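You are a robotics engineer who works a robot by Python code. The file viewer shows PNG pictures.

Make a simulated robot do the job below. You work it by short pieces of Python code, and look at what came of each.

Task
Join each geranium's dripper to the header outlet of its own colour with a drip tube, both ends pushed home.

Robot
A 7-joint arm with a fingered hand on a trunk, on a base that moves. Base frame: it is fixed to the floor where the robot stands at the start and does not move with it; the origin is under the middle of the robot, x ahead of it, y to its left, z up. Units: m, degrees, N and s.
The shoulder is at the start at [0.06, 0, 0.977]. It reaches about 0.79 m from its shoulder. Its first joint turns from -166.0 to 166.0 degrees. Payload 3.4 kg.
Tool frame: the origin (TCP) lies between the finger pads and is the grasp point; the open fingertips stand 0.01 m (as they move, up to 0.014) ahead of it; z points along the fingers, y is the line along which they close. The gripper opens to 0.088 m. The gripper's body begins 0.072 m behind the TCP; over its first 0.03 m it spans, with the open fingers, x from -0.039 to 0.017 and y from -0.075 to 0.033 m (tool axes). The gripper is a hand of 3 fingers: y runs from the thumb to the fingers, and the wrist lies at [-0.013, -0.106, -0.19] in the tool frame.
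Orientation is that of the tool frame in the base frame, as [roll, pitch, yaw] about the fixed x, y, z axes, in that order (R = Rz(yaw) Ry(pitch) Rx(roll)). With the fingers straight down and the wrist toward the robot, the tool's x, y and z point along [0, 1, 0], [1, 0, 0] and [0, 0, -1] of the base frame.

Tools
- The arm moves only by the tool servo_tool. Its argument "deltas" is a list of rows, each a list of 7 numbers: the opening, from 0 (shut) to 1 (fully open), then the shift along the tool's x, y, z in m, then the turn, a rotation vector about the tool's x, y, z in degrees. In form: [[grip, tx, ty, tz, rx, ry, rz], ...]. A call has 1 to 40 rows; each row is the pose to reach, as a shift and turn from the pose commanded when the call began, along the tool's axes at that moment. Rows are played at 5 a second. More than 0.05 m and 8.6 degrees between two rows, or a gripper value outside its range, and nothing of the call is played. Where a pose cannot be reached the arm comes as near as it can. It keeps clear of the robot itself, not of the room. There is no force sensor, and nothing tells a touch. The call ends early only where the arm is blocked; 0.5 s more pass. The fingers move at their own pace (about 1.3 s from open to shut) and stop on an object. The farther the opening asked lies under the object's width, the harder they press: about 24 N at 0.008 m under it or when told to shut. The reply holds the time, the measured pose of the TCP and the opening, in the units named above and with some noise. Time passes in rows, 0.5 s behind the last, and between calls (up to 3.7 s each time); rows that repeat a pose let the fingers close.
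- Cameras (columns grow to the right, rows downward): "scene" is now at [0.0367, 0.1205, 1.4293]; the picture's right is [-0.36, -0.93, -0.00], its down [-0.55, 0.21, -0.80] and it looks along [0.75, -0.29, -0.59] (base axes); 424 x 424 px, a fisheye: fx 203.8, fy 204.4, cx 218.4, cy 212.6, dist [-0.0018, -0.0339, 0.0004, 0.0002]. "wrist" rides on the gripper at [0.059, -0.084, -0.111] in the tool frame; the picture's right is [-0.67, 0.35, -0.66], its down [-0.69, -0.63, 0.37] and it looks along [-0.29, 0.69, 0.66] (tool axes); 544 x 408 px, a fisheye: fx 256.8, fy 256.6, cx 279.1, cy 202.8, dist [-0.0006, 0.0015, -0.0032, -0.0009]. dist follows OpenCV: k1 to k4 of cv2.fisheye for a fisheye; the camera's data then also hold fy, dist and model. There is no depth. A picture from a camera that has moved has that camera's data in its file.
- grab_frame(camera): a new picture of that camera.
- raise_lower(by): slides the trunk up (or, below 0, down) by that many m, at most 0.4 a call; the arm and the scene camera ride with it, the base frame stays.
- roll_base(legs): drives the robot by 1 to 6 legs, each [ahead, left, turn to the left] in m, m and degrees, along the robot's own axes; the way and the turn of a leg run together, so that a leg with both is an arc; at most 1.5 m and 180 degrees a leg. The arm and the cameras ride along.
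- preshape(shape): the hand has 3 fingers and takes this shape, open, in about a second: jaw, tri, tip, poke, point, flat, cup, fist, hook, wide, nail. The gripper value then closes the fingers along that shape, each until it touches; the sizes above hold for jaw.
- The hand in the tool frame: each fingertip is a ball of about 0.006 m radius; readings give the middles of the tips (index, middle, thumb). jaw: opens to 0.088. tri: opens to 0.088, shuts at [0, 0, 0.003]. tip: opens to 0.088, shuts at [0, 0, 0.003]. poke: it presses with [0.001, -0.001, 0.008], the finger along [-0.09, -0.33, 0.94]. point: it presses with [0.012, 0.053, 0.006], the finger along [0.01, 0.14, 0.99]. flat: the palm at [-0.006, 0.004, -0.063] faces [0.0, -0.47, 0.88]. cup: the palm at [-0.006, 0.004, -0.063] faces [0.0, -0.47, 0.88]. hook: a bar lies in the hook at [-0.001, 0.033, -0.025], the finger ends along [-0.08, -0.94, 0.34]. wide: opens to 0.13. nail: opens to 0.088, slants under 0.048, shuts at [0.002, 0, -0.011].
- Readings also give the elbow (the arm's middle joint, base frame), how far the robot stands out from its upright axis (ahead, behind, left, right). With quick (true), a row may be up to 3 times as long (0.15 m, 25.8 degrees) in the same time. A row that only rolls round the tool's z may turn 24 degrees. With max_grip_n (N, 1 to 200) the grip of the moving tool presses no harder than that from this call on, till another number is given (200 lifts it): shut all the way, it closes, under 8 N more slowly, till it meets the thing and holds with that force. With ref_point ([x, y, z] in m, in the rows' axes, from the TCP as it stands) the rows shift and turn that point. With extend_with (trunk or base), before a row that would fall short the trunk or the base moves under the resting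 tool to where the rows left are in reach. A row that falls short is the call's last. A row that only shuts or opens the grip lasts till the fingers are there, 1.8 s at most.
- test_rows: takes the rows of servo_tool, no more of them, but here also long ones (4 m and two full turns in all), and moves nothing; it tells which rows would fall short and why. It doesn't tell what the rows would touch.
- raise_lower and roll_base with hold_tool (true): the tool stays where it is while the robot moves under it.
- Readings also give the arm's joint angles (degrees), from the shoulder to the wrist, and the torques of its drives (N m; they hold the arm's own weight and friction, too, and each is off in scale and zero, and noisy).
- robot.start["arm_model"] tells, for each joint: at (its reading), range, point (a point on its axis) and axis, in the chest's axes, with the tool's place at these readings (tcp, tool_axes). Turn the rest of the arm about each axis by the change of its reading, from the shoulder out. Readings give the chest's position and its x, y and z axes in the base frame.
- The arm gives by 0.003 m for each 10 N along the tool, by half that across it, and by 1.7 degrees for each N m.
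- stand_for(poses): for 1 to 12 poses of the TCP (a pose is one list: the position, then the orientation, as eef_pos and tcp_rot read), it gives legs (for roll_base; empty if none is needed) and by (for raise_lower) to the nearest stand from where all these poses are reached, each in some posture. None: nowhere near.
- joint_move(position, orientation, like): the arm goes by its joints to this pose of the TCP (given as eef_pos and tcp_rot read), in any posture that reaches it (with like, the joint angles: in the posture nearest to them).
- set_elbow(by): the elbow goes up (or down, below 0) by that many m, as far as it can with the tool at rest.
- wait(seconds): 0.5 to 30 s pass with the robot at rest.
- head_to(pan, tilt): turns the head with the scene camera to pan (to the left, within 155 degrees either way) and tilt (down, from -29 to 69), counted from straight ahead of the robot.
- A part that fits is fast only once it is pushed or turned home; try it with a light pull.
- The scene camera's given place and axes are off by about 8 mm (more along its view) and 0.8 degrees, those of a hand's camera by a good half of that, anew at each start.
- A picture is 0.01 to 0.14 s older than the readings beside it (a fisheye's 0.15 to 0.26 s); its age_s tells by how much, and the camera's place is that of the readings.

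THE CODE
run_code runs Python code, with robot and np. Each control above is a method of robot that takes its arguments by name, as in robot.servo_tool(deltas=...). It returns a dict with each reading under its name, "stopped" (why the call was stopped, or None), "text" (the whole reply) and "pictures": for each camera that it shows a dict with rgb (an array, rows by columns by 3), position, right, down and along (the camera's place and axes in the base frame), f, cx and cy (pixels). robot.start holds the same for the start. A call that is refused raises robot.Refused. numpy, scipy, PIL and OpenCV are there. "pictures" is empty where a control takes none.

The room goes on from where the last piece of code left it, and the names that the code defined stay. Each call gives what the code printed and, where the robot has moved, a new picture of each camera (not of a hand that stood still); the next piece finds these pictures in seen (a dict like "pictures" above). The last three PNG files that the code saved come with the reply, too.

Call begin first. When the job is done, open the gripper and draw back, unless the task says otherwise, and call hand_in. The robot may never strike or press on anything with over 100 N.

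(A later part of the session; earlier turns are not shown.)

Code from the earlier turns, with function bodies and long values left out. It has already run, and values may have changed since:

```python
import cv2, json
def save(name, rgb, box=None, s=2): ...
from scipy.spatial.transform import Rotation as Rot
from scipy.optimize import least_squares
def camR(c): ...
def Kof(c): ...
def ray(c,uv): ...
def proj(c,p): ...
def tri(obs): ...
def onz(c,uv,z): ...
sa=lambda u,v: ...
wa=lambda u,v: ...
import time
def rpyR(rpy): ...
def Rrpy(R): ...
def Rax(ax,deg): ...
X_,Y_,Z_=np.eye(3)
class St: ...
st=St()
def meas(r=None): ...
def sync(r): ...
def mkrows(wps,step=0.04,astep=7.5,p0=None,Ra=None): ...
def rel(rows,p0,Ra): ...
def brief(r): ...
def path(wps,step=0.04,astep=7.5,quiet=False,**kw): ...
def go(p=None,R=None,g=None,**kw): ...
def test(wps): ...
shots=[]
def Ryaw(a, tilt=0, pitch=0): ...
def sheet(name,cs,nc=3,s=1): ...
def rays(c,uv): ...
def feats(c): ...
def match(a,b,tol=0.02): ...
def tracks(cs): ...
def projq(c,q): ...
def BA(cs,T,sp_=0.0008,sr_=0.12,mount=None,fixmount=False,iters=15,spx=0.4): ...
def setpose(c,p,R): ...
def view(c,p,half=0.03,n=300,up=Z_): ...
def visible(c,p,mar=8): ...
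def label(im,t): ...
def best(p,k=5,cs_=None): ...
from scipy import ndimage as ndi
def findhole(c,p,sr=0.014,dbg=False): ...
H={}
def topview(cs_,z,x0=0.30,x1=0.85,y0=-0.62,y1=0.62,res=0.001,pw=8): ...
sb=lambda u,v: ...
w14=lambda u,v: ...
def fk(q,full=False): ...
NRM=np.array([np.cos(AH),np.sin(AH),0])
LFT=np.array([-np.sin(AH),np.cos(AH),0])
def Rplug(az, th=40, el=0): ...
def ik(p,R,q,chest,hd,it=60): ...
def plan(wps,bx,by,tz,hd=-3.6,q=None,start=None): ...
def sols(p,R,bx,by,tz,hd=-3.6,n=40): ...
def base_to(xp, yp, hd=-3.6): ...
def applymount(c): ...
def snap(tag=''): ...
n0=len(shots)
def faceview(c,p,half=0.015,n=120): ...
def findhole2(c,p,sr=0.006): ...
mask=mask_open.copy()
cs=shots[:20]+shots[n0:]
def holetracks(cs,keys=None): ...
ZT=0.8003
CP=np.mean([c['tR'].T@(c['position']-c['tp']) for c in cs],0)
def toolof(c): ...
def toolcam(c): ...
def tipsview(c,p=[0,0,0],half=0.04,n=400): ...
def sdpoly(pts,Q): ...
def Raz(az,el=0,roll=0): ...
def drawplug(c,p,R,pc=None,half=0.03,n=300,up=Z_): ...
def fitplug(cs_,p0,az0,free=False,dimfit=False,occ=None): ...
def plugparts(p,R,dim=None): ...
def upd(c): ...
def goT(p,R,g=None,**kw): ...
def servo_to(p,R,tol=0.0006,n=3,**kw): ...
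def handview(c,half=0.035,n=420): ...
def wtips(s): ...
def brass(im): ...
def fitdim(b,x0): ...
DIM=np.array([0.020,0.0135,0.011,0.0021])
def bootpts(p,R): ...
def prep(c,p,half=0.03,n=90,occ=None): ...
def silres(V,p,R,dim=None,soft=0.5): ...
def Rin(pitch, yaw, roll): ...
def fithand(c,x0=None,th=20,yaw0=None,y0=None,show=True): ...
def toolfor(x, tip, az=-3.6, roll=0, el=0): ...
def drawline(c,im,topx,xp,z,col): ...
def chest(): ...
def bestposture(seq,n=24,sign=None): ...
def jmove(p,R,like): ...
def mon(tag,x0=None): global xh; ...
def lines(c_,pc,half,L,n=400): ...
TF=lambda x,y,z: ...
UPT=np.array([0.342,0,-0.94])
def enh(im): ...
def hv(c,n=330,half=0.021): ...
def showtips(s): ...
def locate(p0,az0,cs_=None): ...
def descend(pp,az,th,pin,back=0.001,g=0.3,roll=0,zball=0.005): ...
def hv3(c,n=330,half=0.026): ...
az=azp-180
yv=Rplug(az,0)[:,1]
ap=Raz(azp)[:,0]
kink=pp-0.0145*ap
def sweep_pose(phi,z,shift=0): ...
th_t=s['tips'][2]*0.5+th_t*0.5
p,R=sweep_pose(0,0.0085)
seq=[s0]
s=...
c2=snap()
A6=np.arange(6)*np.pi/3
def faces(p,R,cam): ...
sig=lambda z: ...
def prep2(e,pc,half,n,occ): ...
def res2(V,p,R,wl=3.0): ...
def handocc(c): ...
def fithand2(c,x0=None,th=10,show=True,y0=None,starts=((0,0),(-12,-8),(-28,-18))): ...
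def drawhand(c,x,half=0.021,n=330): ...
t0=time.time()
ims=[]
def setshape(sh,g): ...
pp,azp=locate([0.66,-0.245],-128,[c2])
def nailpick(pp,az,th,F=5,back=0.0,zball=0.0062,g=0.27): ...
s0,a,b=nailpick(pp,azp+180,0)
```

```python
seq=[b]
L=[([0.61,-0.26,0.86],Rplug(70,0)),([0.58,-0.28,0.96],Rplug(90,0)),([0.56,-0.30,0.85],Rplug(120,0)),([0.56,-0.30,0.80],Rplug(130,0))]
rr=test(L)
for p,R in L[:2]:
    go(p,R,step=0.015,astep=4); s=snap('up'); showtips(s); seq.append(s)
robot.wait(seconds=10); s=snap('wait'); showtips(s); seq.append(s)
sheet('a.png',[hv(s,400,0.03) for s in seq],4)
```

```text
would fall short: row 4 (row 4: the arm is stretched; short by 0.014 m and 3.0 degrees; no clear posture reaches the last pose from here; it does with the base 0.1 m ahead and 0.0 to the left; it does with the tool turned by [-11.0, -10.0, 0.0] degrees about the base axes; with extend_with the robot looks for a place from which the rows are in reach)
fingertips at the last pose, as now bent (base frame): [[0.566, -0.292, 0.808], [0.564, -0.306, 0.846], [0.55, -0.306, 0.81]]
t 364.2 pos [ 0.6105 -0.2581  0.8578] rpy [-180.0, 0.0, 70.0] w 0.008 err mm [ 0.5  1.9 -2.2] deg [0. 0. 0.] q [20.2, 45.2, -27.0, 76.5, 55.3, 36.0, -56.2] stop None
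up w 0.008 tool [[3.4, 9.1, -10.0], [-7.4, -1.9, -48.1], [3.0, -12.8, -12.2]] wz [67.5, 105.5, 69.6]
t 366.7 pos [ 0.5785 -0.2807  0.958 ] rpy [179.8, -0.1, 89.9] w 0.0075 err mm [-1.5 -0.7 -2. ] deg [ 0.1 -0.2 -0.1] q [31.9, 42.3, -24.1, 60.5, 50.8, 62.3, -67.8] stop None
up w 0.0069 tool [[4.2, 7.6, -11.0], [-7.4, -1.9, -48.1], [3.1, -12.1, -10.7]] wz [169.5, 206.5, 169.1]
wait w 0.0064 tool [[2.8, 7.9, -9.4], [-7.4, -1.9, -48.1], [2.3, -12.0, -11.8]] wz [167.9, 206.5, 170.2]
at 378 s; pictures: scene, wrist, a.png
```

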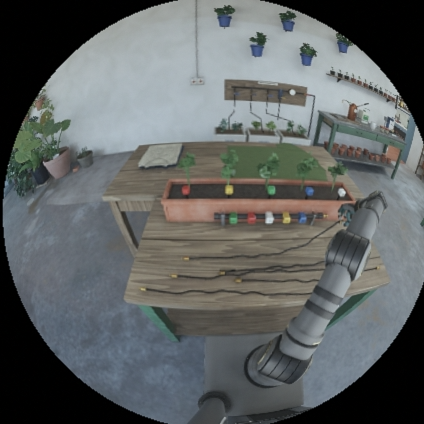

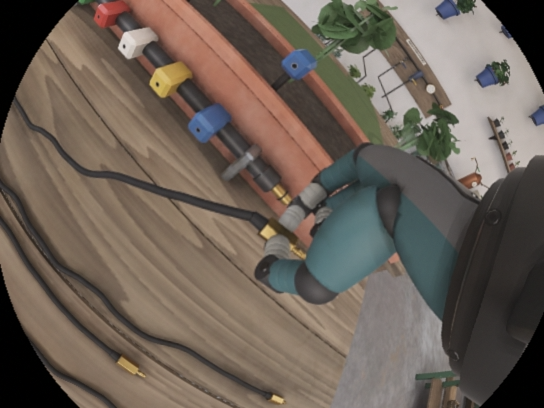

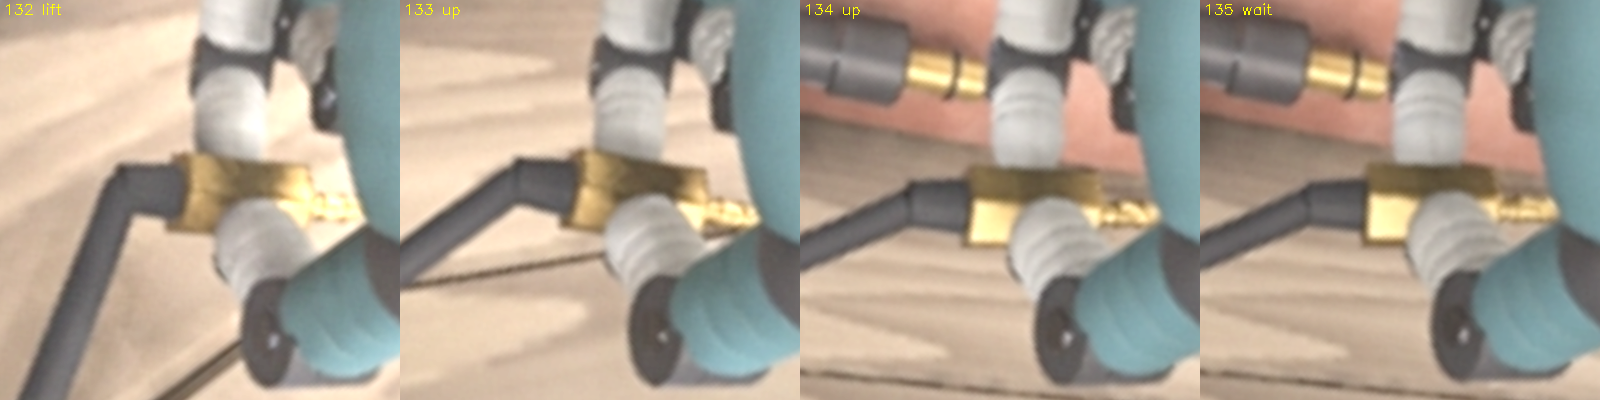

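```python
L=[([0.56,-0.27,0.85],Rplug(110,0)),([0.555,-0.265,0.80],Rplug(115,0))]
rr=test(L)
if 'every row' not in rr['text']: L=[([0.55,-0.26,0.85],Rplug(100,0)),([0.545,-0.255,0.80],Rplug(105,0))]; test(L)
path([(p,R,0.0) for p,R in L],step=0.015,astep=4); s=snap('laid'); showtips(s); pl=toolof(s)[0]
go(g=0.3,max_grip_n=200,quiet=True); go(st.p+[0,-0.02,0.06],quiet=True); c2=snap()
pp,azp=locate(pl,-70,[c2])
go([0.50,-0.15,1.04],Rplug(70,0))
r=base_to(0.07,-0.08)
pA=np.array([0.50,-0.2,1.04]); RA=Rplug(-20,10)
seq=[(pA,RA),(pp+[0,0,0.003],Rplug(azp,0)),([0.62,-0.2,0.86],Rplug(-30,0)),(H['oB']-0.01*NRM+[0,0,0.01],Rplug(-3.6,0))]
o=bestposture(seq,30,sign=-1)
for s_,mg,qs in o[:2]: print(round(s_),round(mg),np.round(qs))
```

```text
every row is in reach
fingertips at the last pose, as now bent (base frame): [[0.562, -0.259, 0.808], [0.557, -0.272, 0.846], [0.544, -0.267, 0.81]]
t 380.7 pos [ 0.5562 -0.2651  0.7989] rpy [179.8, 0.0, 114.8] w 0.007 err mm [ 1.2 -0.1 -1.1] deg [ 0.1 -0.2 -0.2] q [41.1, 57.0, -12.4, 63.3, 54.5, 62.5, -102.8] stop None
laid w 0.007 tool [[2.7, 7.6, -11.1], [-7.4, -1.9, -48.1], [2.3, -12.0, -11.8]] wz [10.2, 47.2, 10.8]
plug [ 553.7 -266.6  806.7  -75.7]
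t 385.6 pos [ 0.5002 -0.1505  1.0411] rpy [179.6, 0.0, 69.8] w 0.0267 err mm [ 0.2 -0.5  1.1] deg [-0.1 -0.4 -0.2] q [9.3, -3.0, -25.9, 104.3, 14.3, 43.6, -26.1] stop None
base [0.0683, -0.0847, -2.9] table frame 0.07348358255578379 -0.08024427141402249 None chest [0.0658, -0.0841, 0.9976]
8 11 [[  18.    5.   22.   97.  140.  -86.  -59.]
 [  18.   63.   13.   51.  153. -102.  -23.]
 [   7.   55.   17.   55.  136.  -94.  -51.]
 [   1.   67.   18.   33.  127.  -88.  -77.]]
7 12 [[  26.    6.   31.   97.  140.  -87.  -59.]
 [  21.   64.   21.   51.  147. -103.  -21.]
 [  10.   56.   24.   55.  130.  -96.  -50.]
 [   3.   68.   24.   33.  121.  -89.  -76.]]
at 387 s; pictures: scene, wrist
```

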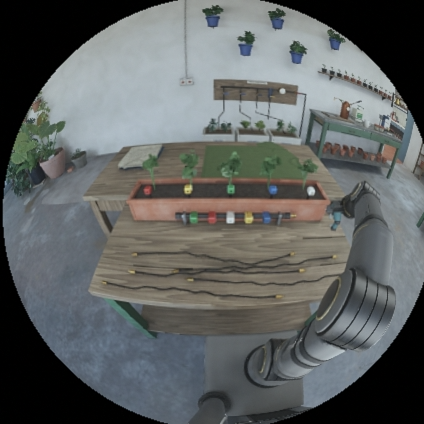

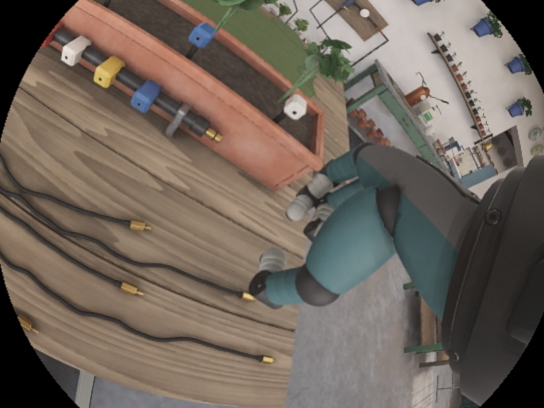

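```python
jmove(pA,RA,o[0][2][0])
setshape('tri',0.3)
r=base_to(0.10,-0.08)
go(pp+[0,0,0.06]-0.04*Raz(azp)[:,0],Rplug(azp,0)); pp,azp=locate(pp,azp)
def tripick(pp,az,F=8,back=0.0,zball=0.0068,th=0,pin=(0,-0.001,0.003),roll=0):
    s0=descend(pp,az,th,pin,back=back,zball=zball,roll=roll); seq=[s0]
    path([(st.p,st.R,0.0)]*4,max_grip_n=F,quiet=True); a=snap('grip'); showtips(a); seq.append(a)
    for dz in (0.001,0.002,0.003,0.02):
        go(st.p+[0,0,dz],step=0.004,quiet=True); b=snap('lift'); showtips(b); seq.append(b)
    return seq
seq=tripick(pp,azp)
sheet('a.png',[hv3(s) for s in seq],3)
```

```text
t 390.7 pos [ 0.5001 -0.199   1.0402] rpy [179.8, -10.0, -19.9] w 0.0267 err mm [0.1 1.  0.2] deg [-0.2  0.1  0.1] q [16.5, 5.3, 21.4, 96.6, 140.2, -86.6, -59.5] stop None
base [0.0912, -0.0856, -3.3] table frame 0.09639490610436759 -0.07970459257238666 None chest [0.0919, -0.0854, 0.9973]
t 396.6 pos [ 0.5457 -0.2282  0.8664] rpy [-179.9, 0.2, -75.6] w 0.0253 err mm [ 1.9 -0.3 -0.3] deg [ 0.2 -0.   0.1] q [17.1, 45.4, 13.9, 70.7, 157.2, -100.2, -18.5] stop None
plug [ 553.6 -264.4  806.7  -77.2]
  servo err [-0.7  0.4  0.7] [0.08 0.19 0.17] read [0.3 1.4 0.3]
  servo err [ 2.5 -0.1 -0.8] [ 0.12  0.12 -0.04] read [ 0.5  0.5 -1.6]
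down w 0.0261 tool [[8.1, 18.6, 3.2], [-6.7, 19.0, 2.7], [0.8, -20.1, 2.3]] wz [6.9, 7.4, 8.0]
   lag [-1.9 -1.   0.4] dtorque [ 0.2  1.3  0.1  0.7  0.2  0.3 -0. ]
grip w 0.0085 tool [[6.7, 10.8, 3.1], [-7.4, 9.6, 2.6], [-0.5, -11.8, 2.9]] wz [7.2, 7.7, 7.6]
lift w 0.0084 tool [[6.7, 10.8, 3.1], [-7.8, 9.5, 3.6], [-0.5, -11.8, 2.9]] wz [6.7, 6.2, 7.1]
lift w 0.0077 tool [[6.7, 10.8, 3.1], [-7.2, 9.5, 4.2], [-0.3, -11.8, 2.9]] wz [8.7, 7.6, 9.0]
lift w 0.0056 tool [[7.7, 7.2, 2.9], [-6.6, 7.8, 3.6], [-0.3, -8.8, 2.4]] wz [10.1, 9.3, 10.6]
lift w 0.0049 tool [[7.3, 5.8, 2.6], [-7.5, 6.5, 3.2], [-1.0, -7.8, 2.1]] wz [32.4, 31.8, 33.0]
at 410 s; pictures: scene, wrist, a.png
```

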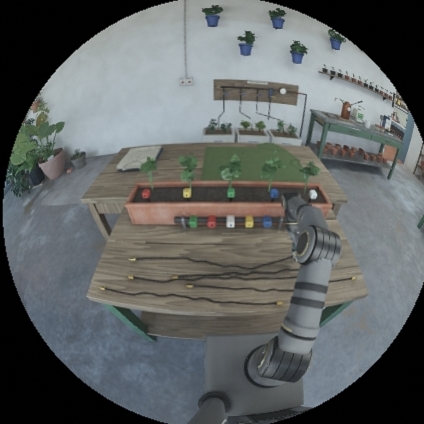

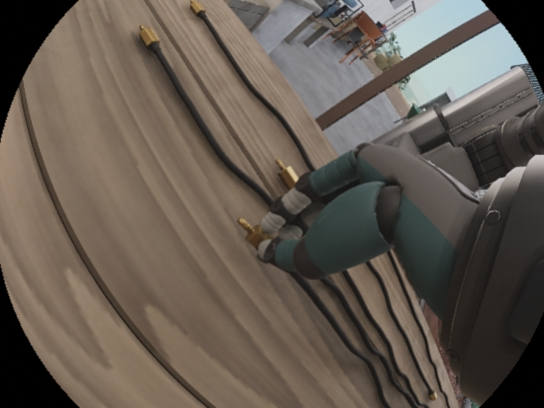

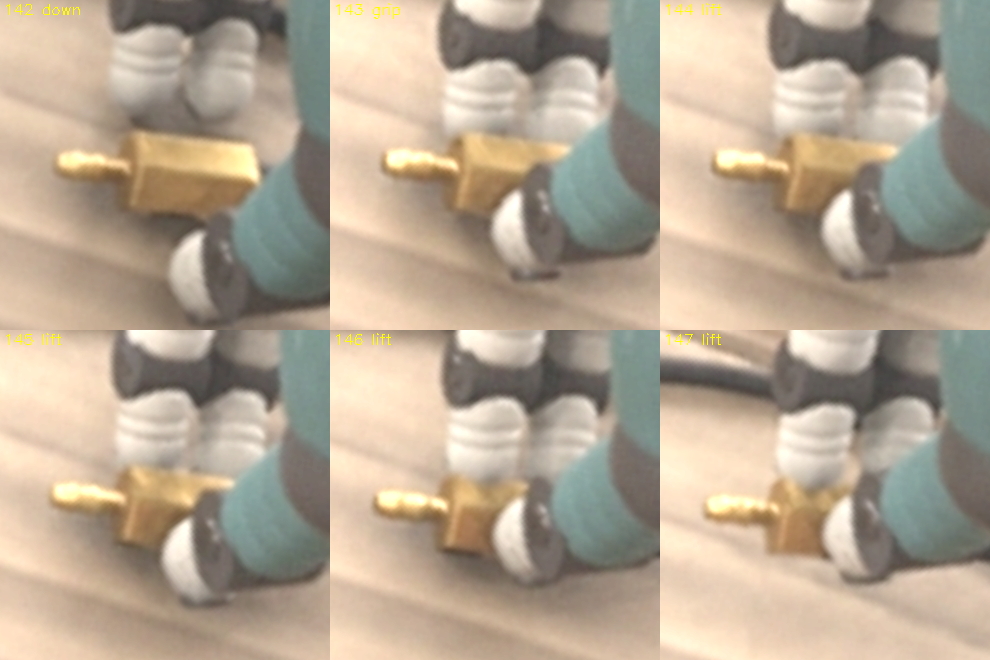

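```python
def loc_holes(c,keys=None,show=True):
    obs=[]
    for k in (keys or H):
        if visible(c,H[k],12) and np.linalg.norm(c['position']-H[k])<0.3:
            uv,q=findhole2(c,H[k],0.008)
            if q>25: obs.append((k,uv))
    if not obs: print('no holes'); return np.zeros(3)
    p0,R_=c['position'].copy(),camR(c)
    def f(y):
        Rr=R_@Rot.from_rotvec(np.radians(y[3:])).as_matrix()
        return np.r_[np.concatenate([(projq(c,(H[k]-p0-y[:3]/1e3)@Rr)-uv)/0.3 for k,uv in obs]),y[:3]/0.8,y[3:]/0.07]
    s=least_squares(f,np.zeros(6),loss='soft_l1')
    if show: print('holes',[(k,np.round(uv-proj(c,H[k]),1).tolist()) for k,uv in obs],'cam corr',s.x.round(2))
    return s.x
xh=fithand2(seq[-1],th=0,starts=((0,0),(-10,-7)))
xn=np.r_[xh[:3],0,0,60]
L=[(st.p+[0,0,0.025],st.R),toolfor(xn,H['oB']-0.08*NRM)]
rr=test(L+[toolfor(xn,H['oB']+0.011*NRM)])
if 'every row' in rr['text']:
    path([(p_-st.dp,R_,0.0) for p_,R_ in L],step=0.015,astep=4)
    e=snap('standoff'); showtips(e); xe=fithand2(e,xh); loc_holes(e)
    sheet('a.png',[drawhand(seq[-1],xh),drawhand(e,xe),hv3(e)],3)
```

```text
147 c [ 1.  -0.8  8.4] pitch,yaw,roll [ 1.9  2.4 55.2] tip [22.   0.1  9.1] mid [-0.6 -0.8  2.5] cost [31.7, 32.4]
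every row is in reach
fingertips at the last pose, as now bent (base frame): [[0.702, -0.189, 0.854], [0.687, -0.189, 0.854], [0.695, -0.175, 0.855]]
t 414.5 pos [ 0.6037 -0.1766  0.8563] rpy [-180.0, 0.1, -3.7] w 0.0042 err mm [ 1.   0.4 -1.8] deg [ 0.   0.1 -0.1] q [15.1, 36.0, 27.1, 91.6, 125.0, -74.0, -56.1] stop None
standoff w 0.0064 tool [[7.2, 7.3, 2.7], [-8.0, 6.3, 2.9], [0.9, -8.9, 2.0]] wz [53.7, 53.6, 54.4]
148 c [ 0.7 -1.   9.8] pitch,yaw,roll [-5.1  3.6 53.3] tip [21.6  0.3  7.9] mid [ 0.3 -1.1  2.4] cost [36.6, 37.5, 38.8]
holes [('oY', [3.8, 2.7]), ('oB', [3.4, 1.9])] cam corr [ 2.27  0.5  -0.14 -0.01 -0.02  0.  ]
at 415 s; pictures: scene, wrist, a.png
```

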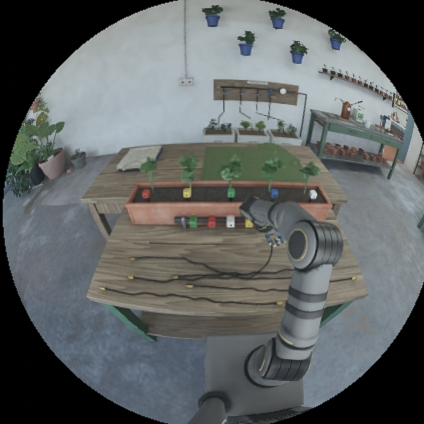

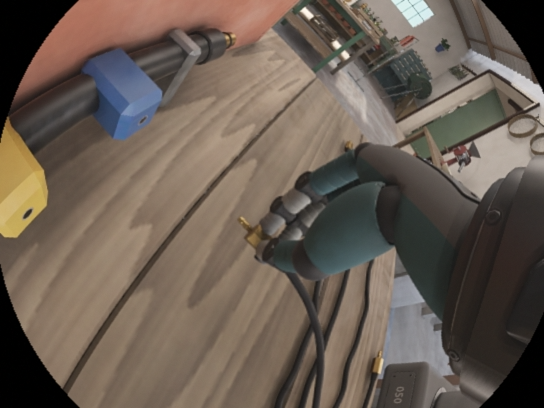

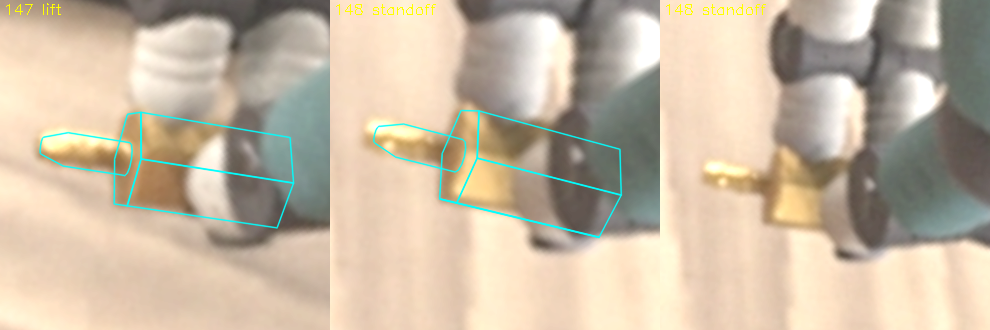

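```python
from scipy.spatial import ConvexHull
BD={'o':np.array([0.030,0.030,0.004,0.045,0.0]),'d':np.array([0.027,0.027,0.004,0.036,0.0])}
def blockpts(k,d=None):
    w,h,ch,L,x0=BD[k[0]] if d is None else d; P_=[]
    for sy in(-1,1):
        for sz in(-1,1):
            for xa,xb in((0,ch),(L,L-ch)):
                P_+=[(xa,sy*(w/2-ch),sz*(h/2-ch)),(xb,sy*w/2,sz*(h/2-ch)),(xb,sy*(w/2-ch),sz*h/2)]
    P_=np.array(P_); P_[:,0]+=x0
    return P_
MT=np.stack([NRM,LFT,Z_],1)
def edgesamples(c,k,d=None):
    P_=blockpts(k,d); W=H[k]+P_@MT.T
    _,topx,_=view(c,H[k],0.03,4); h=cv2.convexHull((topx(W)*1000).astype(np.float32),returnPoints=False)[:,0]
    xmax=0.014 if k[0]=='o' else 0.028; S=[]
    for i,j in zip(h,np.roll(h,-1)):
        ln=np.linalg.norm(proj(c,W[i])-proj(c,W[j])); n=int(ln/2.0)
        for t in (np.arange(n)+0.5)/max(n,1):
            q=P_[i]*(1-t)+P_[j]*t
            if q[0]<xmax and min(t,1-t)*ln>1.0: S.append((i,j,t))
    return S
def edgemeas(c,k,S,d=None,rad=4,mk=None,off=np.zeros(3)):
    mk=mask if mk is None else mk
    W=H[k]+blockpts(k,d)@MT.T-off; cen=proj(c,W.mean(0)); out=[]
    img=c['rgb'].astype(np.float32)
    for i,j,t in S:
        q=W[i]*(1-t)+W[j]*t; uv=proj(c,q); tg=proj(c,q+(W[j]-W[i])*0.01)-uv; tg/=np.linalg.norm(tg); n=np.array([tg[1],-tg[0]])
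        if n@(uv-cen)<0: n=-n
        if not(8<uv[0]<536 and 8<uv[1]<400) or mk[int(uv[1]),int(uv[0])]==0: continue
        ss=np.arange(-rad-1,rad+1.01,0.25); pts=uv+ss[:,None,None]*n+np.array([-1,0,1])[None,:,None]*tg
        pr=cv2.remap(img,pts[...,0].astype(np.float32),pts[...,1].astype(np.float32),cv2.INTER_CUBIC).mean(1)
        lum=pr.mean(1,keepdims=True); ft=np.c_[(pr-lum)*2.0,lum*(1.0 if k[1]=='W' else 0.45)]
        g=np.linalg.norm(ndi.gaussian_filter1d(ft,2.5,axis=0,order=1),axis=1)*4; g[:4]=0; g[-4:]=0
        m_=g.argmax()
        if g[m_]<4 or m_<5 or m_>len(ss)-6: continue
        dd=0.5*(g[m_-1]-g[m_+1])/(g[m_-1]-2*g[m_]+g[m_+1])
        out.append((i,j,t,uv+n*(ss[m_]+dd*0.25),n))
    return out
def fitblock(kind):
    d=BD[kind].copy()
    for rad in (4,2.5,1.5):
        D=[]
        for k in H:
            if k[0]!=kind: continue
            for c in cs:
                if visible(c,H[k]) and np.linalg.norm(c['position']-H[k])<(0.24 if kind=='o' else 0.3):
                    E=edgemeas(c,k,edgesamples(c,k,d),d,rad)
                    if len(E)>8: D.append((c,k,np.array([e[0] for e in E]),np.array([e[1] for e in E]),np.array([e[2] for e in E])[:,None],np.array([e[3] for e in E]),np.array([e[4] for e in E])))
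        def f(y):
            dd=d.copy(); dd[[0,1,2,4]]=y/1e3; out=[]
            for c,k,i,j,t,uv,n in D:
                W=H[k]+blockpts(k,dd)@MT.T; out.append(((proj(c,W[i]*(1-t)+W[j]*t)-uv)*n).sum(1))
            return np.concatenate(out)
        s=least_squares(f,d[[0,1,2,4]]*1e3,loss='cauchy',f_scale=0.4); d[[0,1,2,4]]=s.x/1e3
        print(kind,len(D),len(s.fun),(d*1e3).round(2),np.median(np.abs(s.fun)).round(2))
    BD[kind]=d
fitblock('o');fitblock('d')
def drawblock(c,k,half=0.035,n=330):
    im,topx,_=view(c,H[k],half,n); cv2.polylines(im,[cv2.convexHull((topx(H[k]+blockpts(k)@MT.T)*16).astype(np.int32))],True,(0,255,255),1,cv2.LINE_AA,4); return im
sheet('a.png',[drawblock(shots[n0+2],'oG'),drawblock(shots[n0+2],'oR'),drawblock(shots[n0+3],'oW'),drawblock(shots[n0+3],'oY'),drawblock(shots[n0+1],'dY'),drawblock(shots[n0],'dG'),drawblock(shots[n0],'dB'),drawblock(shots[7],'dR')],4)
```

```text
o 8 319 [32.14 32.04  5.07 45.    0.16] 0.1
o 8 320 [32.18 32.12  5.08 45.    0.18] 0.09
o 8 321 [32.18 32.11  5.08 45.    0.18] 0.09
d 12 348 [27.83 27.41  4.91 36.    0.2 ] 0.21
d 12 330 [27.81 27.45  4.97 36.    0.14] 0.18
d 11 335 [27.82 27.47  5.   36.    0.08] 0.18
at 415 s; pictures: a.png
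```

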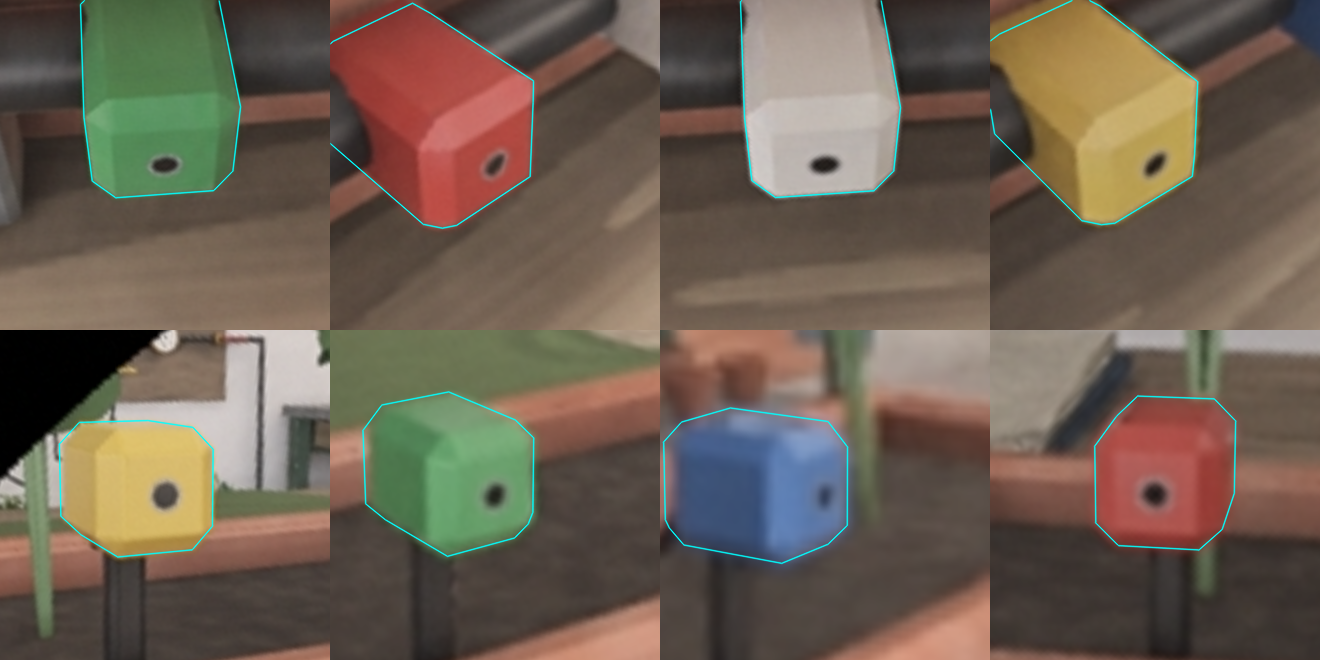

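```python
mask_loc=mask.copy(); cv2.fillPoly(mask_loc,[np.array([[228,212],[250,205],[290,225],[270,265],[240,250]])],0)
def localize(c,show=True,keys=None):
    p0,R_=c['position'].copy(),camR(c); y=np.r_[getattr(st,'corr',np.zeros(3)),0,0,0]
    ks=[k for k in (keys or H) if np.linalg.norm(p0-H[k])<0.33 and -30<proj(c,H[k])[0]<560 and -30<proj(c,H[k])[1]<430]
    for rad in (6,3,1.5):
        e=dict(c); e['position']=p0+y[:3]/1e3; e['right'],e['down'],e['along']=(R_@Rot.from_rotvec(np.radians(y[3:])).as_matrix()).T
        Pw=[];UV=[];N=[];cnt={}
        for k in ks:
            W=H[k]+blockpts(k)@MT.T; E=edgemeas(e,k,edgesamples(e,k),None,rad,mask_loc); cnt[k]=len(E)
            for i,j,t,uv,n in E: Pw.append(W[i]*(1-t)+W[j]*t);UV.append(uv);N.append(n)
        if len(Pw)<8: print('!! localize failed'); return None
        Pw,UV,N=np.array(Pw),np.array(UV),np.array(N)
        def f(y):
            Rr=R_@Rot.from_rotvec(np.radians(y[3:])).as_matrix()
            r=((projq(c,(Pw-p0-y[:3]/1e3)@Rr)-UV)*N).sum(1); sc=rad/4
            return np.r_[np.sign(r)*sc*np.sqrt(np.log1p((r/sc)**2))/0.7,y[:3]/1.5,y[3:]/0.08]
        s=least_squares(f,y); y=s.x
    sd=np.sqrt(np.diag(np.linalg.inv(s.jac.T@s.jac)))[:3]
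    setpose(c,p0+y[:3]/1e3,R_@Rot.from_rotvec(np.radians(y[3:])).as_matrix()); st.corr=y[:3].copy()
    if show: print(' loc',cnt,'corr',y.round(2),'sd',sd.round(2),'med',(np.median(np.abs(s.fun[:-6]))*0.7).round(2))
    return y
def tipworld(c,x):
    p,R=toolof(c); a=Rin(*x[3:])[:,0]; return p+R@(x[:3]/1e3+a*(DIM[0]/2+DIM[2])),R@a
def report(c,x,k):
    t,a=tipworld(c,x); d=(t-H[k])@MT*1e3; a=a@MT
    print(' tip-hole (ax,left,up)',d.round(1),'plug az,el',np.degrees([np.arctan2(a[1],a[0]),np.arcsin(a[2])]).round(1)); return d
def closeup(c,k,x=None,half=0.03,n=400,mark=True):
    pc=H[k]-0.008*NRM
    im,topx,_=view(c,pc,half,n,up=np.cross(NRM,(pc-c['position'])))
    im=enh(im)
    if mark:
        for s_ in (0,-0.004,-0.008,-0.012,-0.016): cv2.circle(im,tuple(int(v*16) for v in topx(H[k]+s_*NRM)),24,(255,0,255),-1,cv2.LINE_AA,4)
    return label(im,f"{c['id']} {k}")
def tipto(k,off,x,R=None,**kw):
    R=st.dR@st.R if R is None else R
    a=Rin(*x[3:])[:,0]; tp=x[:3]/1e3+a*(DIM[0]/2+DIM[2])
    goT(H[k]+MT@(np.array(off)/1e3)-R@tp,R,quiet=True,**kw)
def look(k,x0,fit=True,tag='ins',**kw):
    c=snap(tag); localize(c); upd(c)
    x=fithand2(c,x0,**kw) if fit else x0
    d=report(c,x,k); print('   w',c['w'],'tips',(c['tips']*1e3).round(1).tolist(),'tq',st.last['joint torques'])
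    return c,x,d
localize(e); upd(e); report(e,xe,'oB'); loc_holes(e)
RI=Rplug(-3.6,0)
tipto('oB',[-35,0,0],xe,RI,step=0.01); c1,x1_,d=look('oB',xe)
tipto('oB',[-14,0,0],x1_,RI,step=0.005); c2,x2_,d=look('oB',x1_)
sheet('a.png',[drawhand(c1,x1_,n=400),drawhand(c2,x2_,n=400),closeup(c2,'oB')],3)
```

```text
loc {'oG': 0, 'oY': 50, 'oB': 48, 'dG': 1} corr [ 2.22  0.56 -0.19 -0.03 -0.    0.03] sd [0.2  0.18 0.26] med 0.07
 tip-hole (ax,left,up) [-81.8  -0.7  -1.4] plug az,el [-3.7  5. ]
holes [('oY', [0.1, 0.2]), ('oB', [0.1, 0.1])] cam corr [ 0.11 -0.03 -0.   -0.   -0.    0.  ]
 loc {'oW': 0, 'oY': 63, 'oB': 50, 'dW': 0} corr [ 0.42 -0.2   0.43 -0.04  0.01  0.04] sd [0.16 0.15 0.22] med 0.07
149 c [ 1.  -0.9 10.1] pitch,yaw,roll [ 0.8  5.8 54.5] tip [21.9  1.3 10.4] mid [-0.2 -0.9  2.8] cost [45.0, 44.8, 45.4]
 tip-hole (ax,left,up) [-34.8  -1.4  -2.2] plug az,el [-5.9 -0.9]
   w 0.0048 tips [[7.4, 6.7, 4.0], [-7.3, 6.5, 3.0], [-0.4, -8.4, 2.0]] tq [-0.18, -12.08, 1.48, -3.94, -0.38, -0.16, 0.0]
 loc {'oY': 62, 'oB': 49, 'dY': 30, 'dW': 0} corr [ 0.16  0.15 -0.02 -0.25 -0.12  0.06] sd [0.15 0.12 0.14] med 0.19
150 c [ 1.  -1.2  9.2] pitch,yaw,roll [ 1.8  4.  56. ] tip [22.   0.3  9.8] mid [-0.8 -1.2  2.6] cost [44.1, 44.1, 44.1]
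 tip-hole (ax,left,up) [-13.6   1.5   0.3] plug az,el [-3.6 -1.5]
   w 0.0044 tips [[7.4, 6.7, 4.0], [-7.3, 6.5, 3.0], [-1.6, -9.1, 1.8]] tq [-0.13, -12.59, 1.43, -4.12, -0.41, -0.15, -0.01]
at 419 s; pictures: scene, wrist, a.png
```

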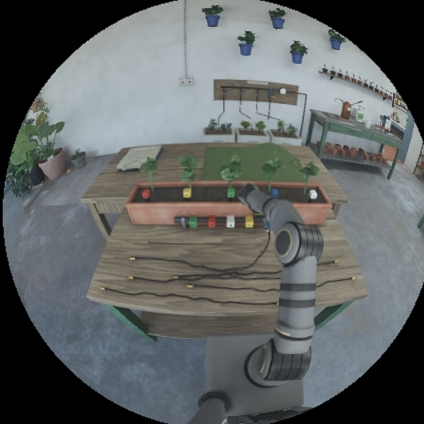

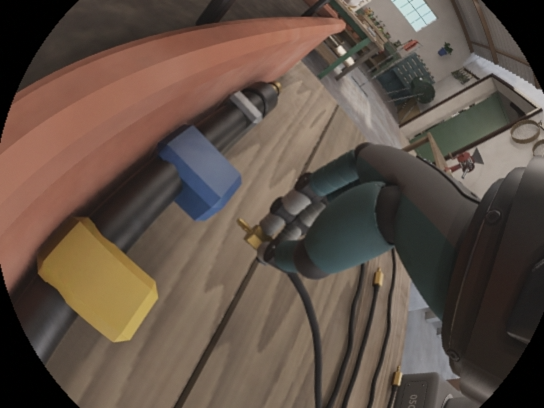

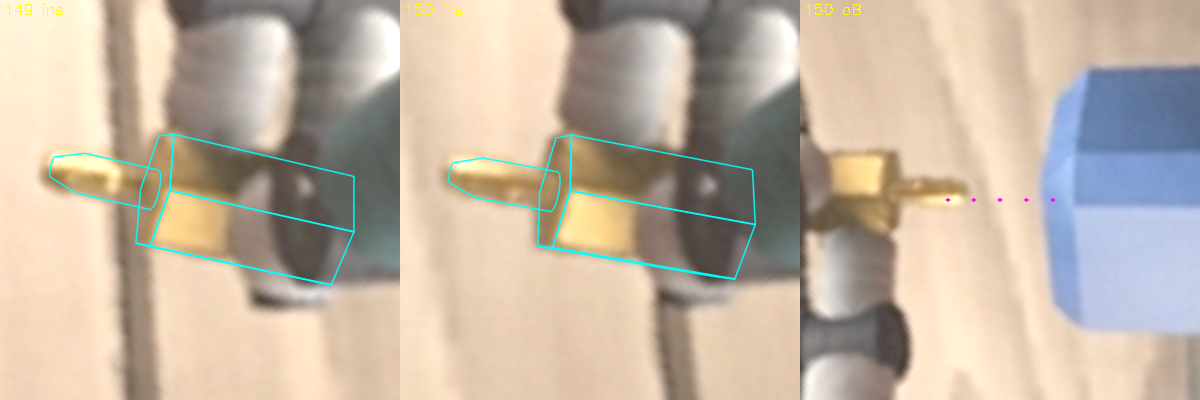

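```python
def fithand2(c,x0=None,th=0,show=True,y0=None,starts=((0,0),),yaw0=0.5,syaw=0.25):
    e=toolcam(c); occ=handocc(c)
    if c.get('occ') is not None: occ=np.minimum(occ,c['occ'])
    T_=c['tips']*1e3; nail=T_[2,2]<-5 or T_[1,2]<-20
    mid=(T_[0]+T_[2])/2 if nail else (T_[0]+T_[1])/4+T_[2]/2
    if y0 is None: y0=mid[1]
    x=np.r_[mid+[0,0,2 if nail else 6],th,0,55] if x0 is None else np.array(x0,float)
    V=prep(e,x[:3]/1e3+0.005*Rin(*x[3:])[:,0],0.026,52,occ)
    x=least_squares(lambda y:np.r_[silres(V,y[:3]/1e3,Rin(*y[3:]),None,1.2),(y[1]-y0)/0.2,(y[4]-yaw0)/0.5,(y[5]-55)/3],x,max_nfev=12).x
    V=prep2(e,x[:3]/1e3+0.005*Rin(*x[3:])[:,0],0.021,84,occ)
    V['wb']=sig(-(sdpoly(V['topx'](plugparts(x[:3]/1e3,Rin(*x[3:]))[1]),V['Q'])-1.0*V['px'])/V['px']*2)
    f=lambda y:np.r_[res2(V,y[:3]/1e3,Rin(*y[3:]),2.0),(y[1]-y0)/0.1,(y[4]-yaw0)/syaw,(y[5]-55)/10]
    S=[least_squares(f,x+[0,0,0,dp,dy,0],max_nfev=15,x_scale=[1,1,1,3,3,6]) for dp,dy in starts]
    s=min(S,key=lambda s:s.cost); x=s.x
    R=Rin(*x[3:]); tip=x[:3]+R[:,0]*(DIM[0]/2+DIM[2])*1e3
    if show: print('',c['id'],'c',x[:3].round(1),'pitch,yaw,roll',x[3:].round(1),'tip',tip.round(1),'mid',mid.round(1),'cost',[round(float(s.cost),1) for s in S])
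    return x
def blockocc(c,k):
    occ=np.full((408,544),255,np.uint8)
    W=H[k]+blockpts(k,BD[k[0]]+[0.001,0.001,0,0,-0.0007])@MT.T
    cv2.fillConvexPoly(occ,cv2.convexHull((proj(c,W)*16).astype(np.int32)),0,8,4); return occ
def look(k,x0,fit=True,tag='ins',**kw):
    c=snap(tag); localize(c); upd(c); c['occ']=blockocc(c,k)
    x=fithand2(c,x0,**kw) if fit else x0
    d=report(c,x,k); print('   w',c['w'],'tips',(c['tips']*1e3).round(1).tolist(),'tq',st.last['joint torques'])
    return c,x,d
x2_=fithand2(c2,x2_,y0=-1.0); report(c2,x2_,'oB')
tipto('oB',[-7,0,0],x2_,RI,step=0.004); c3,x3_,d=look('oB',x2_,y0=-1.0)
tipto('oB',[-3,0,0],x3_,RI,step=0.002); c4,x4_,d=look('oB',x3_,y0=-1.0)
sheet('a.png',[drawhand(c3,x3_,n=400),drawhand(c4,x4_,n=400),closeup(c4,'oB')],3)
```

```text
150 c [ 1.1 -1.   9.6] pitch,yaw,roll [-2.7  0.6 55. ] tip [22.  -0.8  8.6] mid [-0.8 -1.2  2.6] cost [39.9]
 tip-hole (ax,left,up) [-13.6   2.5   1.6] plug az,el [-0.3  3. ]
 loc {'oY': 64, 'oB': 44, 'dY': 26, 'dB': 0, 'dW': 0} corr [ 0.17  0.77  0.81 -0.04  0.03  0.05] sd [0.15 0.1  0.13] med 0.12
 151 c [ 1.2 -1.   9.4] pitch,yaw,roll [-1.6  0.6 55.2] tip [22.2 -0.8  8.8] mid [-0.2 -1.2  2.8] cost [27.2]
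 tip-hole (ax,left,up) [-7.1 -0.1 -0.9] plug az,el [-0.8  1.5]
   w 0.0053 tips [[7.4, 6.7, 4.0], [-7.3, 6.5, 3.0], [-0.4, -9.1, 2.0]] tq [-0.39, -12.7, 1.48, -4.35, -0.41, -0.17, -0.02]
 loc {'oY': 61, 'oB': 41, 'dY': 20, 'dB': 0, 'dW': 6} corr [ 0.95 -0.11  0.22 -0.06  0.04  0.04] sd [0.15 0.14 0.2 ] med 0.09
 152 c [ 1.1 -1.   9.2] pitch,yaw,roll [-2.1  0.6 55. ] tip [22.  -0.7  8.4] mid [-0.2 -1.2  2.8] cost [28.5]
 tip-hole (ax,left,up) [-3.6  0.1  1. ] plug az,el [-0.8  1.9]
   w 0.0054 tips [[7.4, 6.7, 4.0], [-7.3, 6.5, 3.0], [-0.4, -9.1, 2.0]] tq [-0.2, -12.9, 1.42, -4.03, -0.41, -0.15, -0.01]
at 422 s; pictures: scene, wrist, a.png
```

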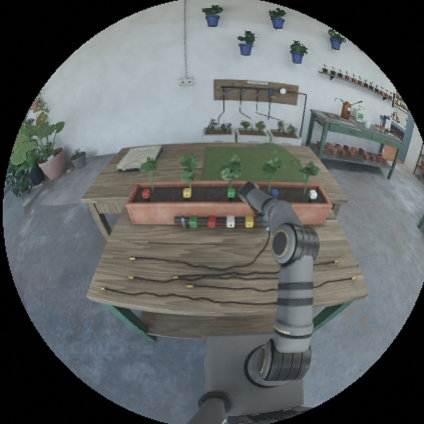

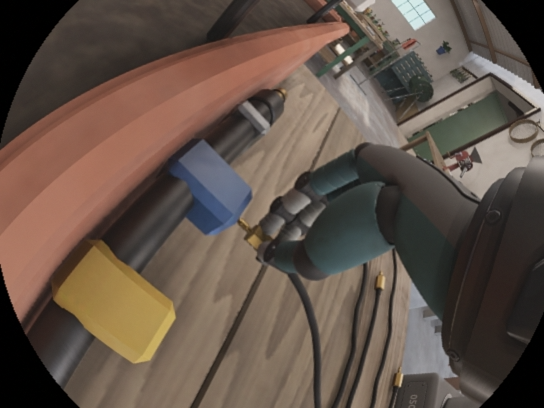

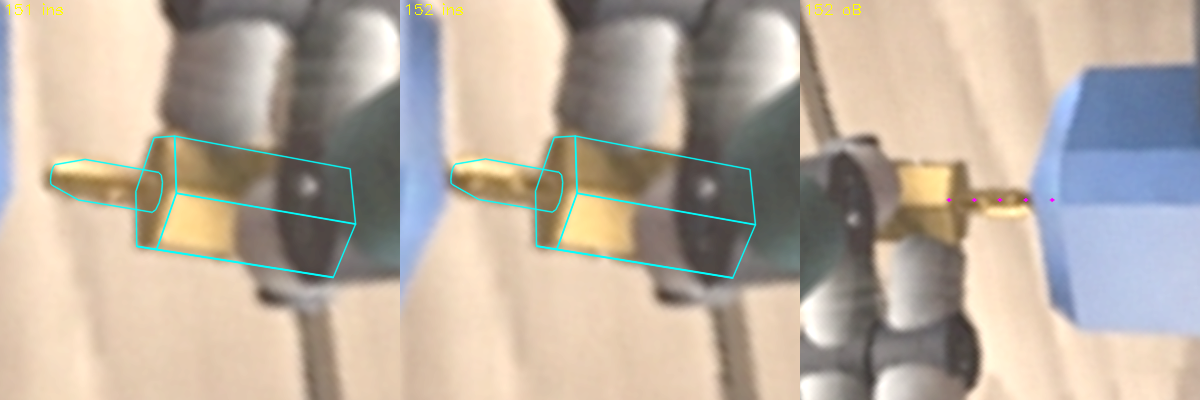

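```python
ims=[closeup(c4,'oB')]; xr=x4_
for dep,lat in ((1,[0,0.4]),(4,[0,0.2]),(7,[0,0])):
    tipto('oB',[dep]+lat,xr,RI,step=0.002); c5,x5_,d=look('oB',xr,y0=-1.0); ims.append(closeup(c5,'oB'))
    print('   rigid:',end=''); report(c5,xr,'oB')
    if d[0]<dep-2.5: break
sheet('a.png',ims,4)
```

```text
loc {'oY': 61, 'oB': 35, 'dY': 23, 'dB': 0, 'dW': 13} corr [-0.44  0.15 -0.33  0.02  0.04  0.02] sd [0.14 0.11 0.16] med 0.14
 153 c [ 0.4 -1.   9.3] pitch,yaw,roll [-0.7  0.6 55.4] tip [21.4 -0.8  9. ] mid [ 0.1 -0.7  2.6] cost [31.5]
 tip-hole (ax,left,up) [0.9 0.6 0. ] plug az,el [-0.3  1.1]
   w 0.0046 tips [[7.4, 6.7, 4.0], [-7.3, 6.5, 3.0], [0.1, -7.9, 1.8]] tq [-0.34, -12.78, 1.42, -4.24, -0.42, 0.11, 0.01]
   rigid: tip-hole (ax,left,up) [1.6 0.6 0.6] plug az,el [-0.3  2.6]
 loc {'oY': 61, 'oB': 29, 'dY': 13, 'dB': 12, 'dW': 13} corr [-0.23  0.48 -0.97 -0.03 -0.01  0.04] sd [0.12 0.13 0.17] med 0.13
 154 c [-1.8 -1.  20.2] pitch,yaw,roll [21.9  0.5 63.2] tip [17.7 -0.8 28. ] mid [ 0.1 -0.7  3.2] cost [199.4]
 tip-hole (ax,left,up) [ -0.3  -0.7 -19.5] plug az,el [ -0.8 -22. ]
   w 0.0001 tips [[7.1, 2.9, 3.2], [-6.8, 2.7, 3.3], [0.0, -4.1, 3.1]] tq [-0.19, -12.97, 1.41, -4.18, -0.39, -0.11, 0.0]
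   rigid: tip-hole (ax,left,up) [ 4.1 -0.7  0.1] plug az,el [-0.8  2. ]
at 425 s; pictures: scene, wrist, a.png
```

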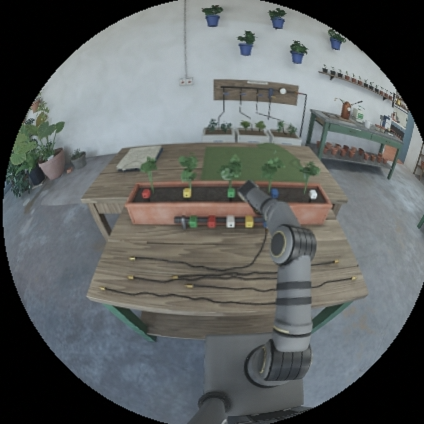

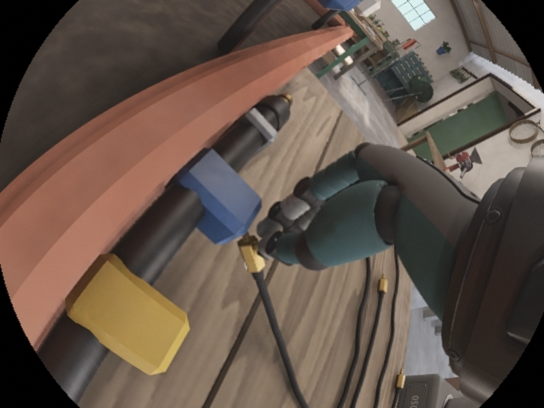

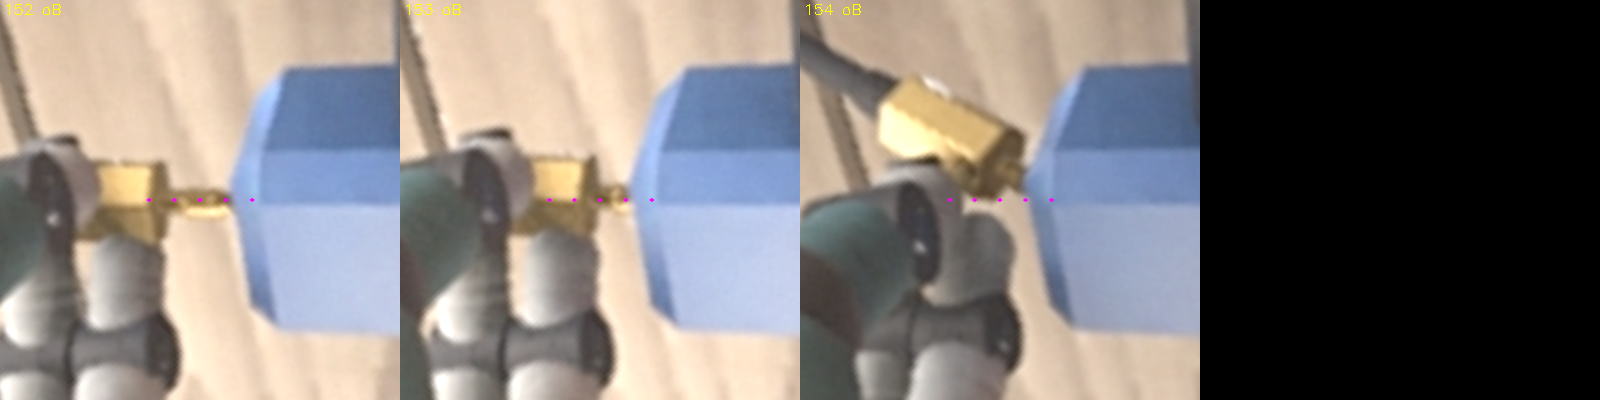

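```python
n1=len(shots)
go(st.p+[0,0,0.012]-0.005*NRM,step=0.004,quiet=True)
for p,R in ((st.p+[0,0,0.01]-0.05*NRM,RI),(H['oB']-0.07*NRM+[0,0,0.03],Rplug(-3.6,30)),(H['oB']-0.06*NRM+[0,-0.07,0.04],Rplug(-3.6,20))):
    go(p,R,0.3,max_grip_n=200); c=snap(); localize(c); upd(c)
sheet('a.png',[closeup(c,'oB',half=0.04) for c in shots[n1:]],3)
```

```text
t 426.9 pos [ 0.6333 -0.1791  0.8812] rpy [179.9, 0.1, -3.7] w 0.0228 err mm [ 0.5  0.8 -0.9] deg [-0.1  0.1 -0.1] q [13.9, 40.1, 27.6, 80.3, 124.9, -79.4, -61.2] stop None
 loc {'oW': 0, 'oY': 54, 'oB': 44, 'dY': 12, 'dG': 9, 'dW': 0} corr [ 0.53  0.81 -0.08 -0.11  0.04  0.06] sd [0.19 0.19 0.28] med 0.13
t 428.7 pos [ 0.6365 -0.1792  0.8774] rpy [179.9, -29.8, -3.7] w 0.0245 err mm [-0.2 -0.5 -2.6] deg [-0.1  0.2 -0.1] q [13.6, 25.3, 23.2, 108.9, 105.9, -52.1, -21.5] stop None
 loc {'oW': 0, 'oY': 52, 'oB': 38, 'dY': 7, 'dB': 40, 'dW': 19} corr [ 0.34  0.05  0.07 -0.03  0.03  0.1 ] sd [0.19 0.19 0.22] med 0.13
t 430.0 pos [ 0.6465 -0.2505  0.886 ] rpy [-179.6, -19.9, -3.9] w 0.0245 err mm [-0.2 -1.2 -4. ] deg [ 0.4  0.1 -0.2] q [22.2, 30.0, 22.7, 96.4, 116.3, -53.8, -47.1] stop None
 loc {'oY': 14, 'oB': 42, 'dG': 0, 'dB': 52, 'dW': 22} corr [ 0.11  0.42  0.54  0.02  0.04 -0.05] sd [0.2  0.14 0.12] med 0.12
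at 431 s; pictures: scene, wrist, a.png
```

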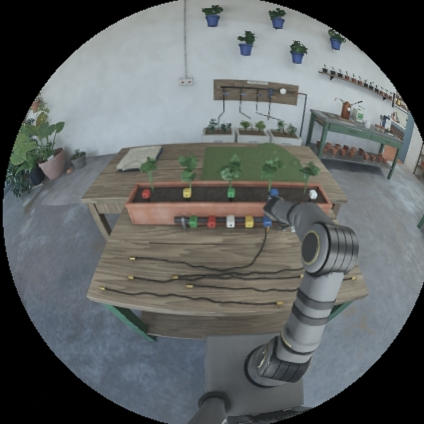

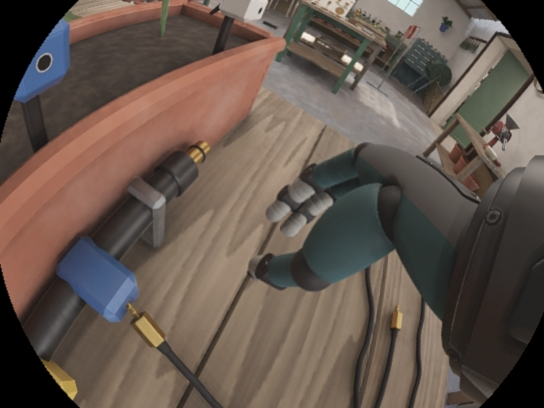

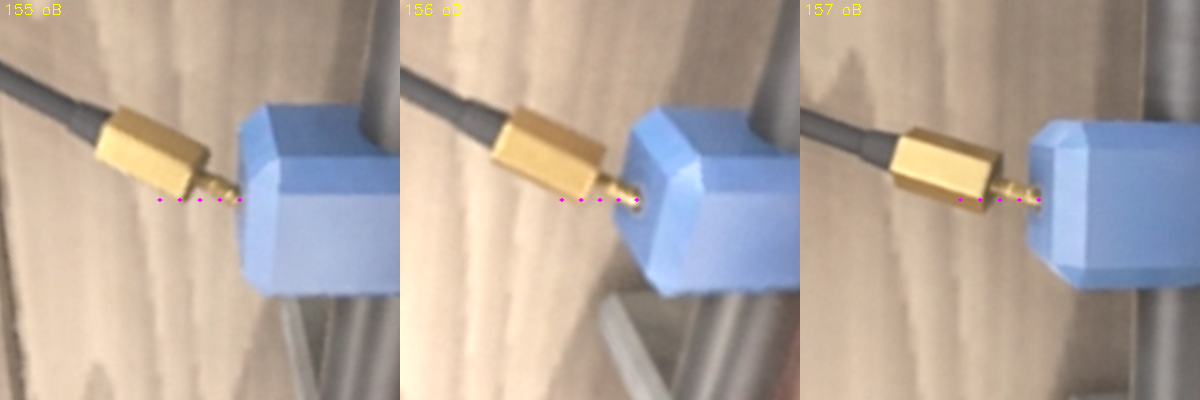

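```python
def fitplug3(cs_,p0,az,el,roll=0,k=None,show=True):
    x=np.r_[np.array(p0)*1e3,az,el,roll]
    occs=[np.minimum(mask_loc if c['w']<0.012 else mask,blockocc(c,k)) if k else mask for c in cs_]
    for soft,half in ((3,0.035),(1.0,0.027)):
        Vs=[prep(c,x[:3]/1e3+0.004*Raz(*x[3:5])[:,0],half,60,o) for c,o in zip(cs_,occs)]
        x[:5]=least_squares(lambda y:np.concatenate([silres(V,y[:3]/1e3,Raz(y[3],y[4],x[5]),None,soft) for V in Vs]),x[:5],max_nfev=15).x
    Vs=[prep2(c,x[:3]/1e3+0.005*Raz(*x[3:5])[:,0],0.021,70,o) for c,o in zip(cs_,occs)]
    for V in Vs: V['wb']=sig(-(sdpoly(V['topx'](plugparts(x[:3]/1e3,Raz(*x[3:]))[1]),V['Q'])-1.0*V['px'])/V['px']*2)
    f=lambda y:np.concatenate([res2(V,y[:3]/1e3,Raz(*y[3:]),2.0) for V in Vs])
    cst=[(f(np.r_[x[:5],r_])**2).sum() for r_ in range(-30,30,5)]; x[5]=-30+5*np.argmin(cst)
    x=least_squares(f,x,max_nfev=12,x_scale=[1,1,1,3,3,6]).x
    if show:
        print('plug',x.round(1))
        if k: print('  tip-hole',((x[:3]/1e3+Raz(*x[3:])[:,0]*0.021-H[k])@MT*1e3).round(1),'rel az',round(x[3]+3.6,1))
    return x
def drawplug3(c,x,half=0.03,n=400):
    p=x[:3]/1e3;R=Raz(*x[3:6]); im,topx,_=view(c,p+0.005*R[:,0],half,n,np.cross(R[:,0],p-c['position'])); im=enh(im)
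    for F in faces(p,R,c['position']):
        if F is not None: cv2.polylines(im,[(topx(F)*16).astype(np.int32)],True,(0,255,255),1,cv2.LINE_AA,4)
    cv2.polylines(im,[cv2.convexHull((topx(plugparts(p,R)[1])*16).astype(np.int32))],True,(0,255,255),1,cv2.LINE_AA,4)
    return im
xp=fitplug3(shots[n1:],H['oB']-0.018*NRM+0.004*LFT-0.008*Z_,-15,25,k='oB')
sheet('a.png',[drawplug3(c,xp) for c in shots[n1:]],3)
```

```text
plug [ 689.6 -176.9  840.4  -20.9   23.2   -4. ]
  tip-hole [ 1.1 -0.6 -1.4] rel az -17.3
at 431 s; pictures: a.png
```

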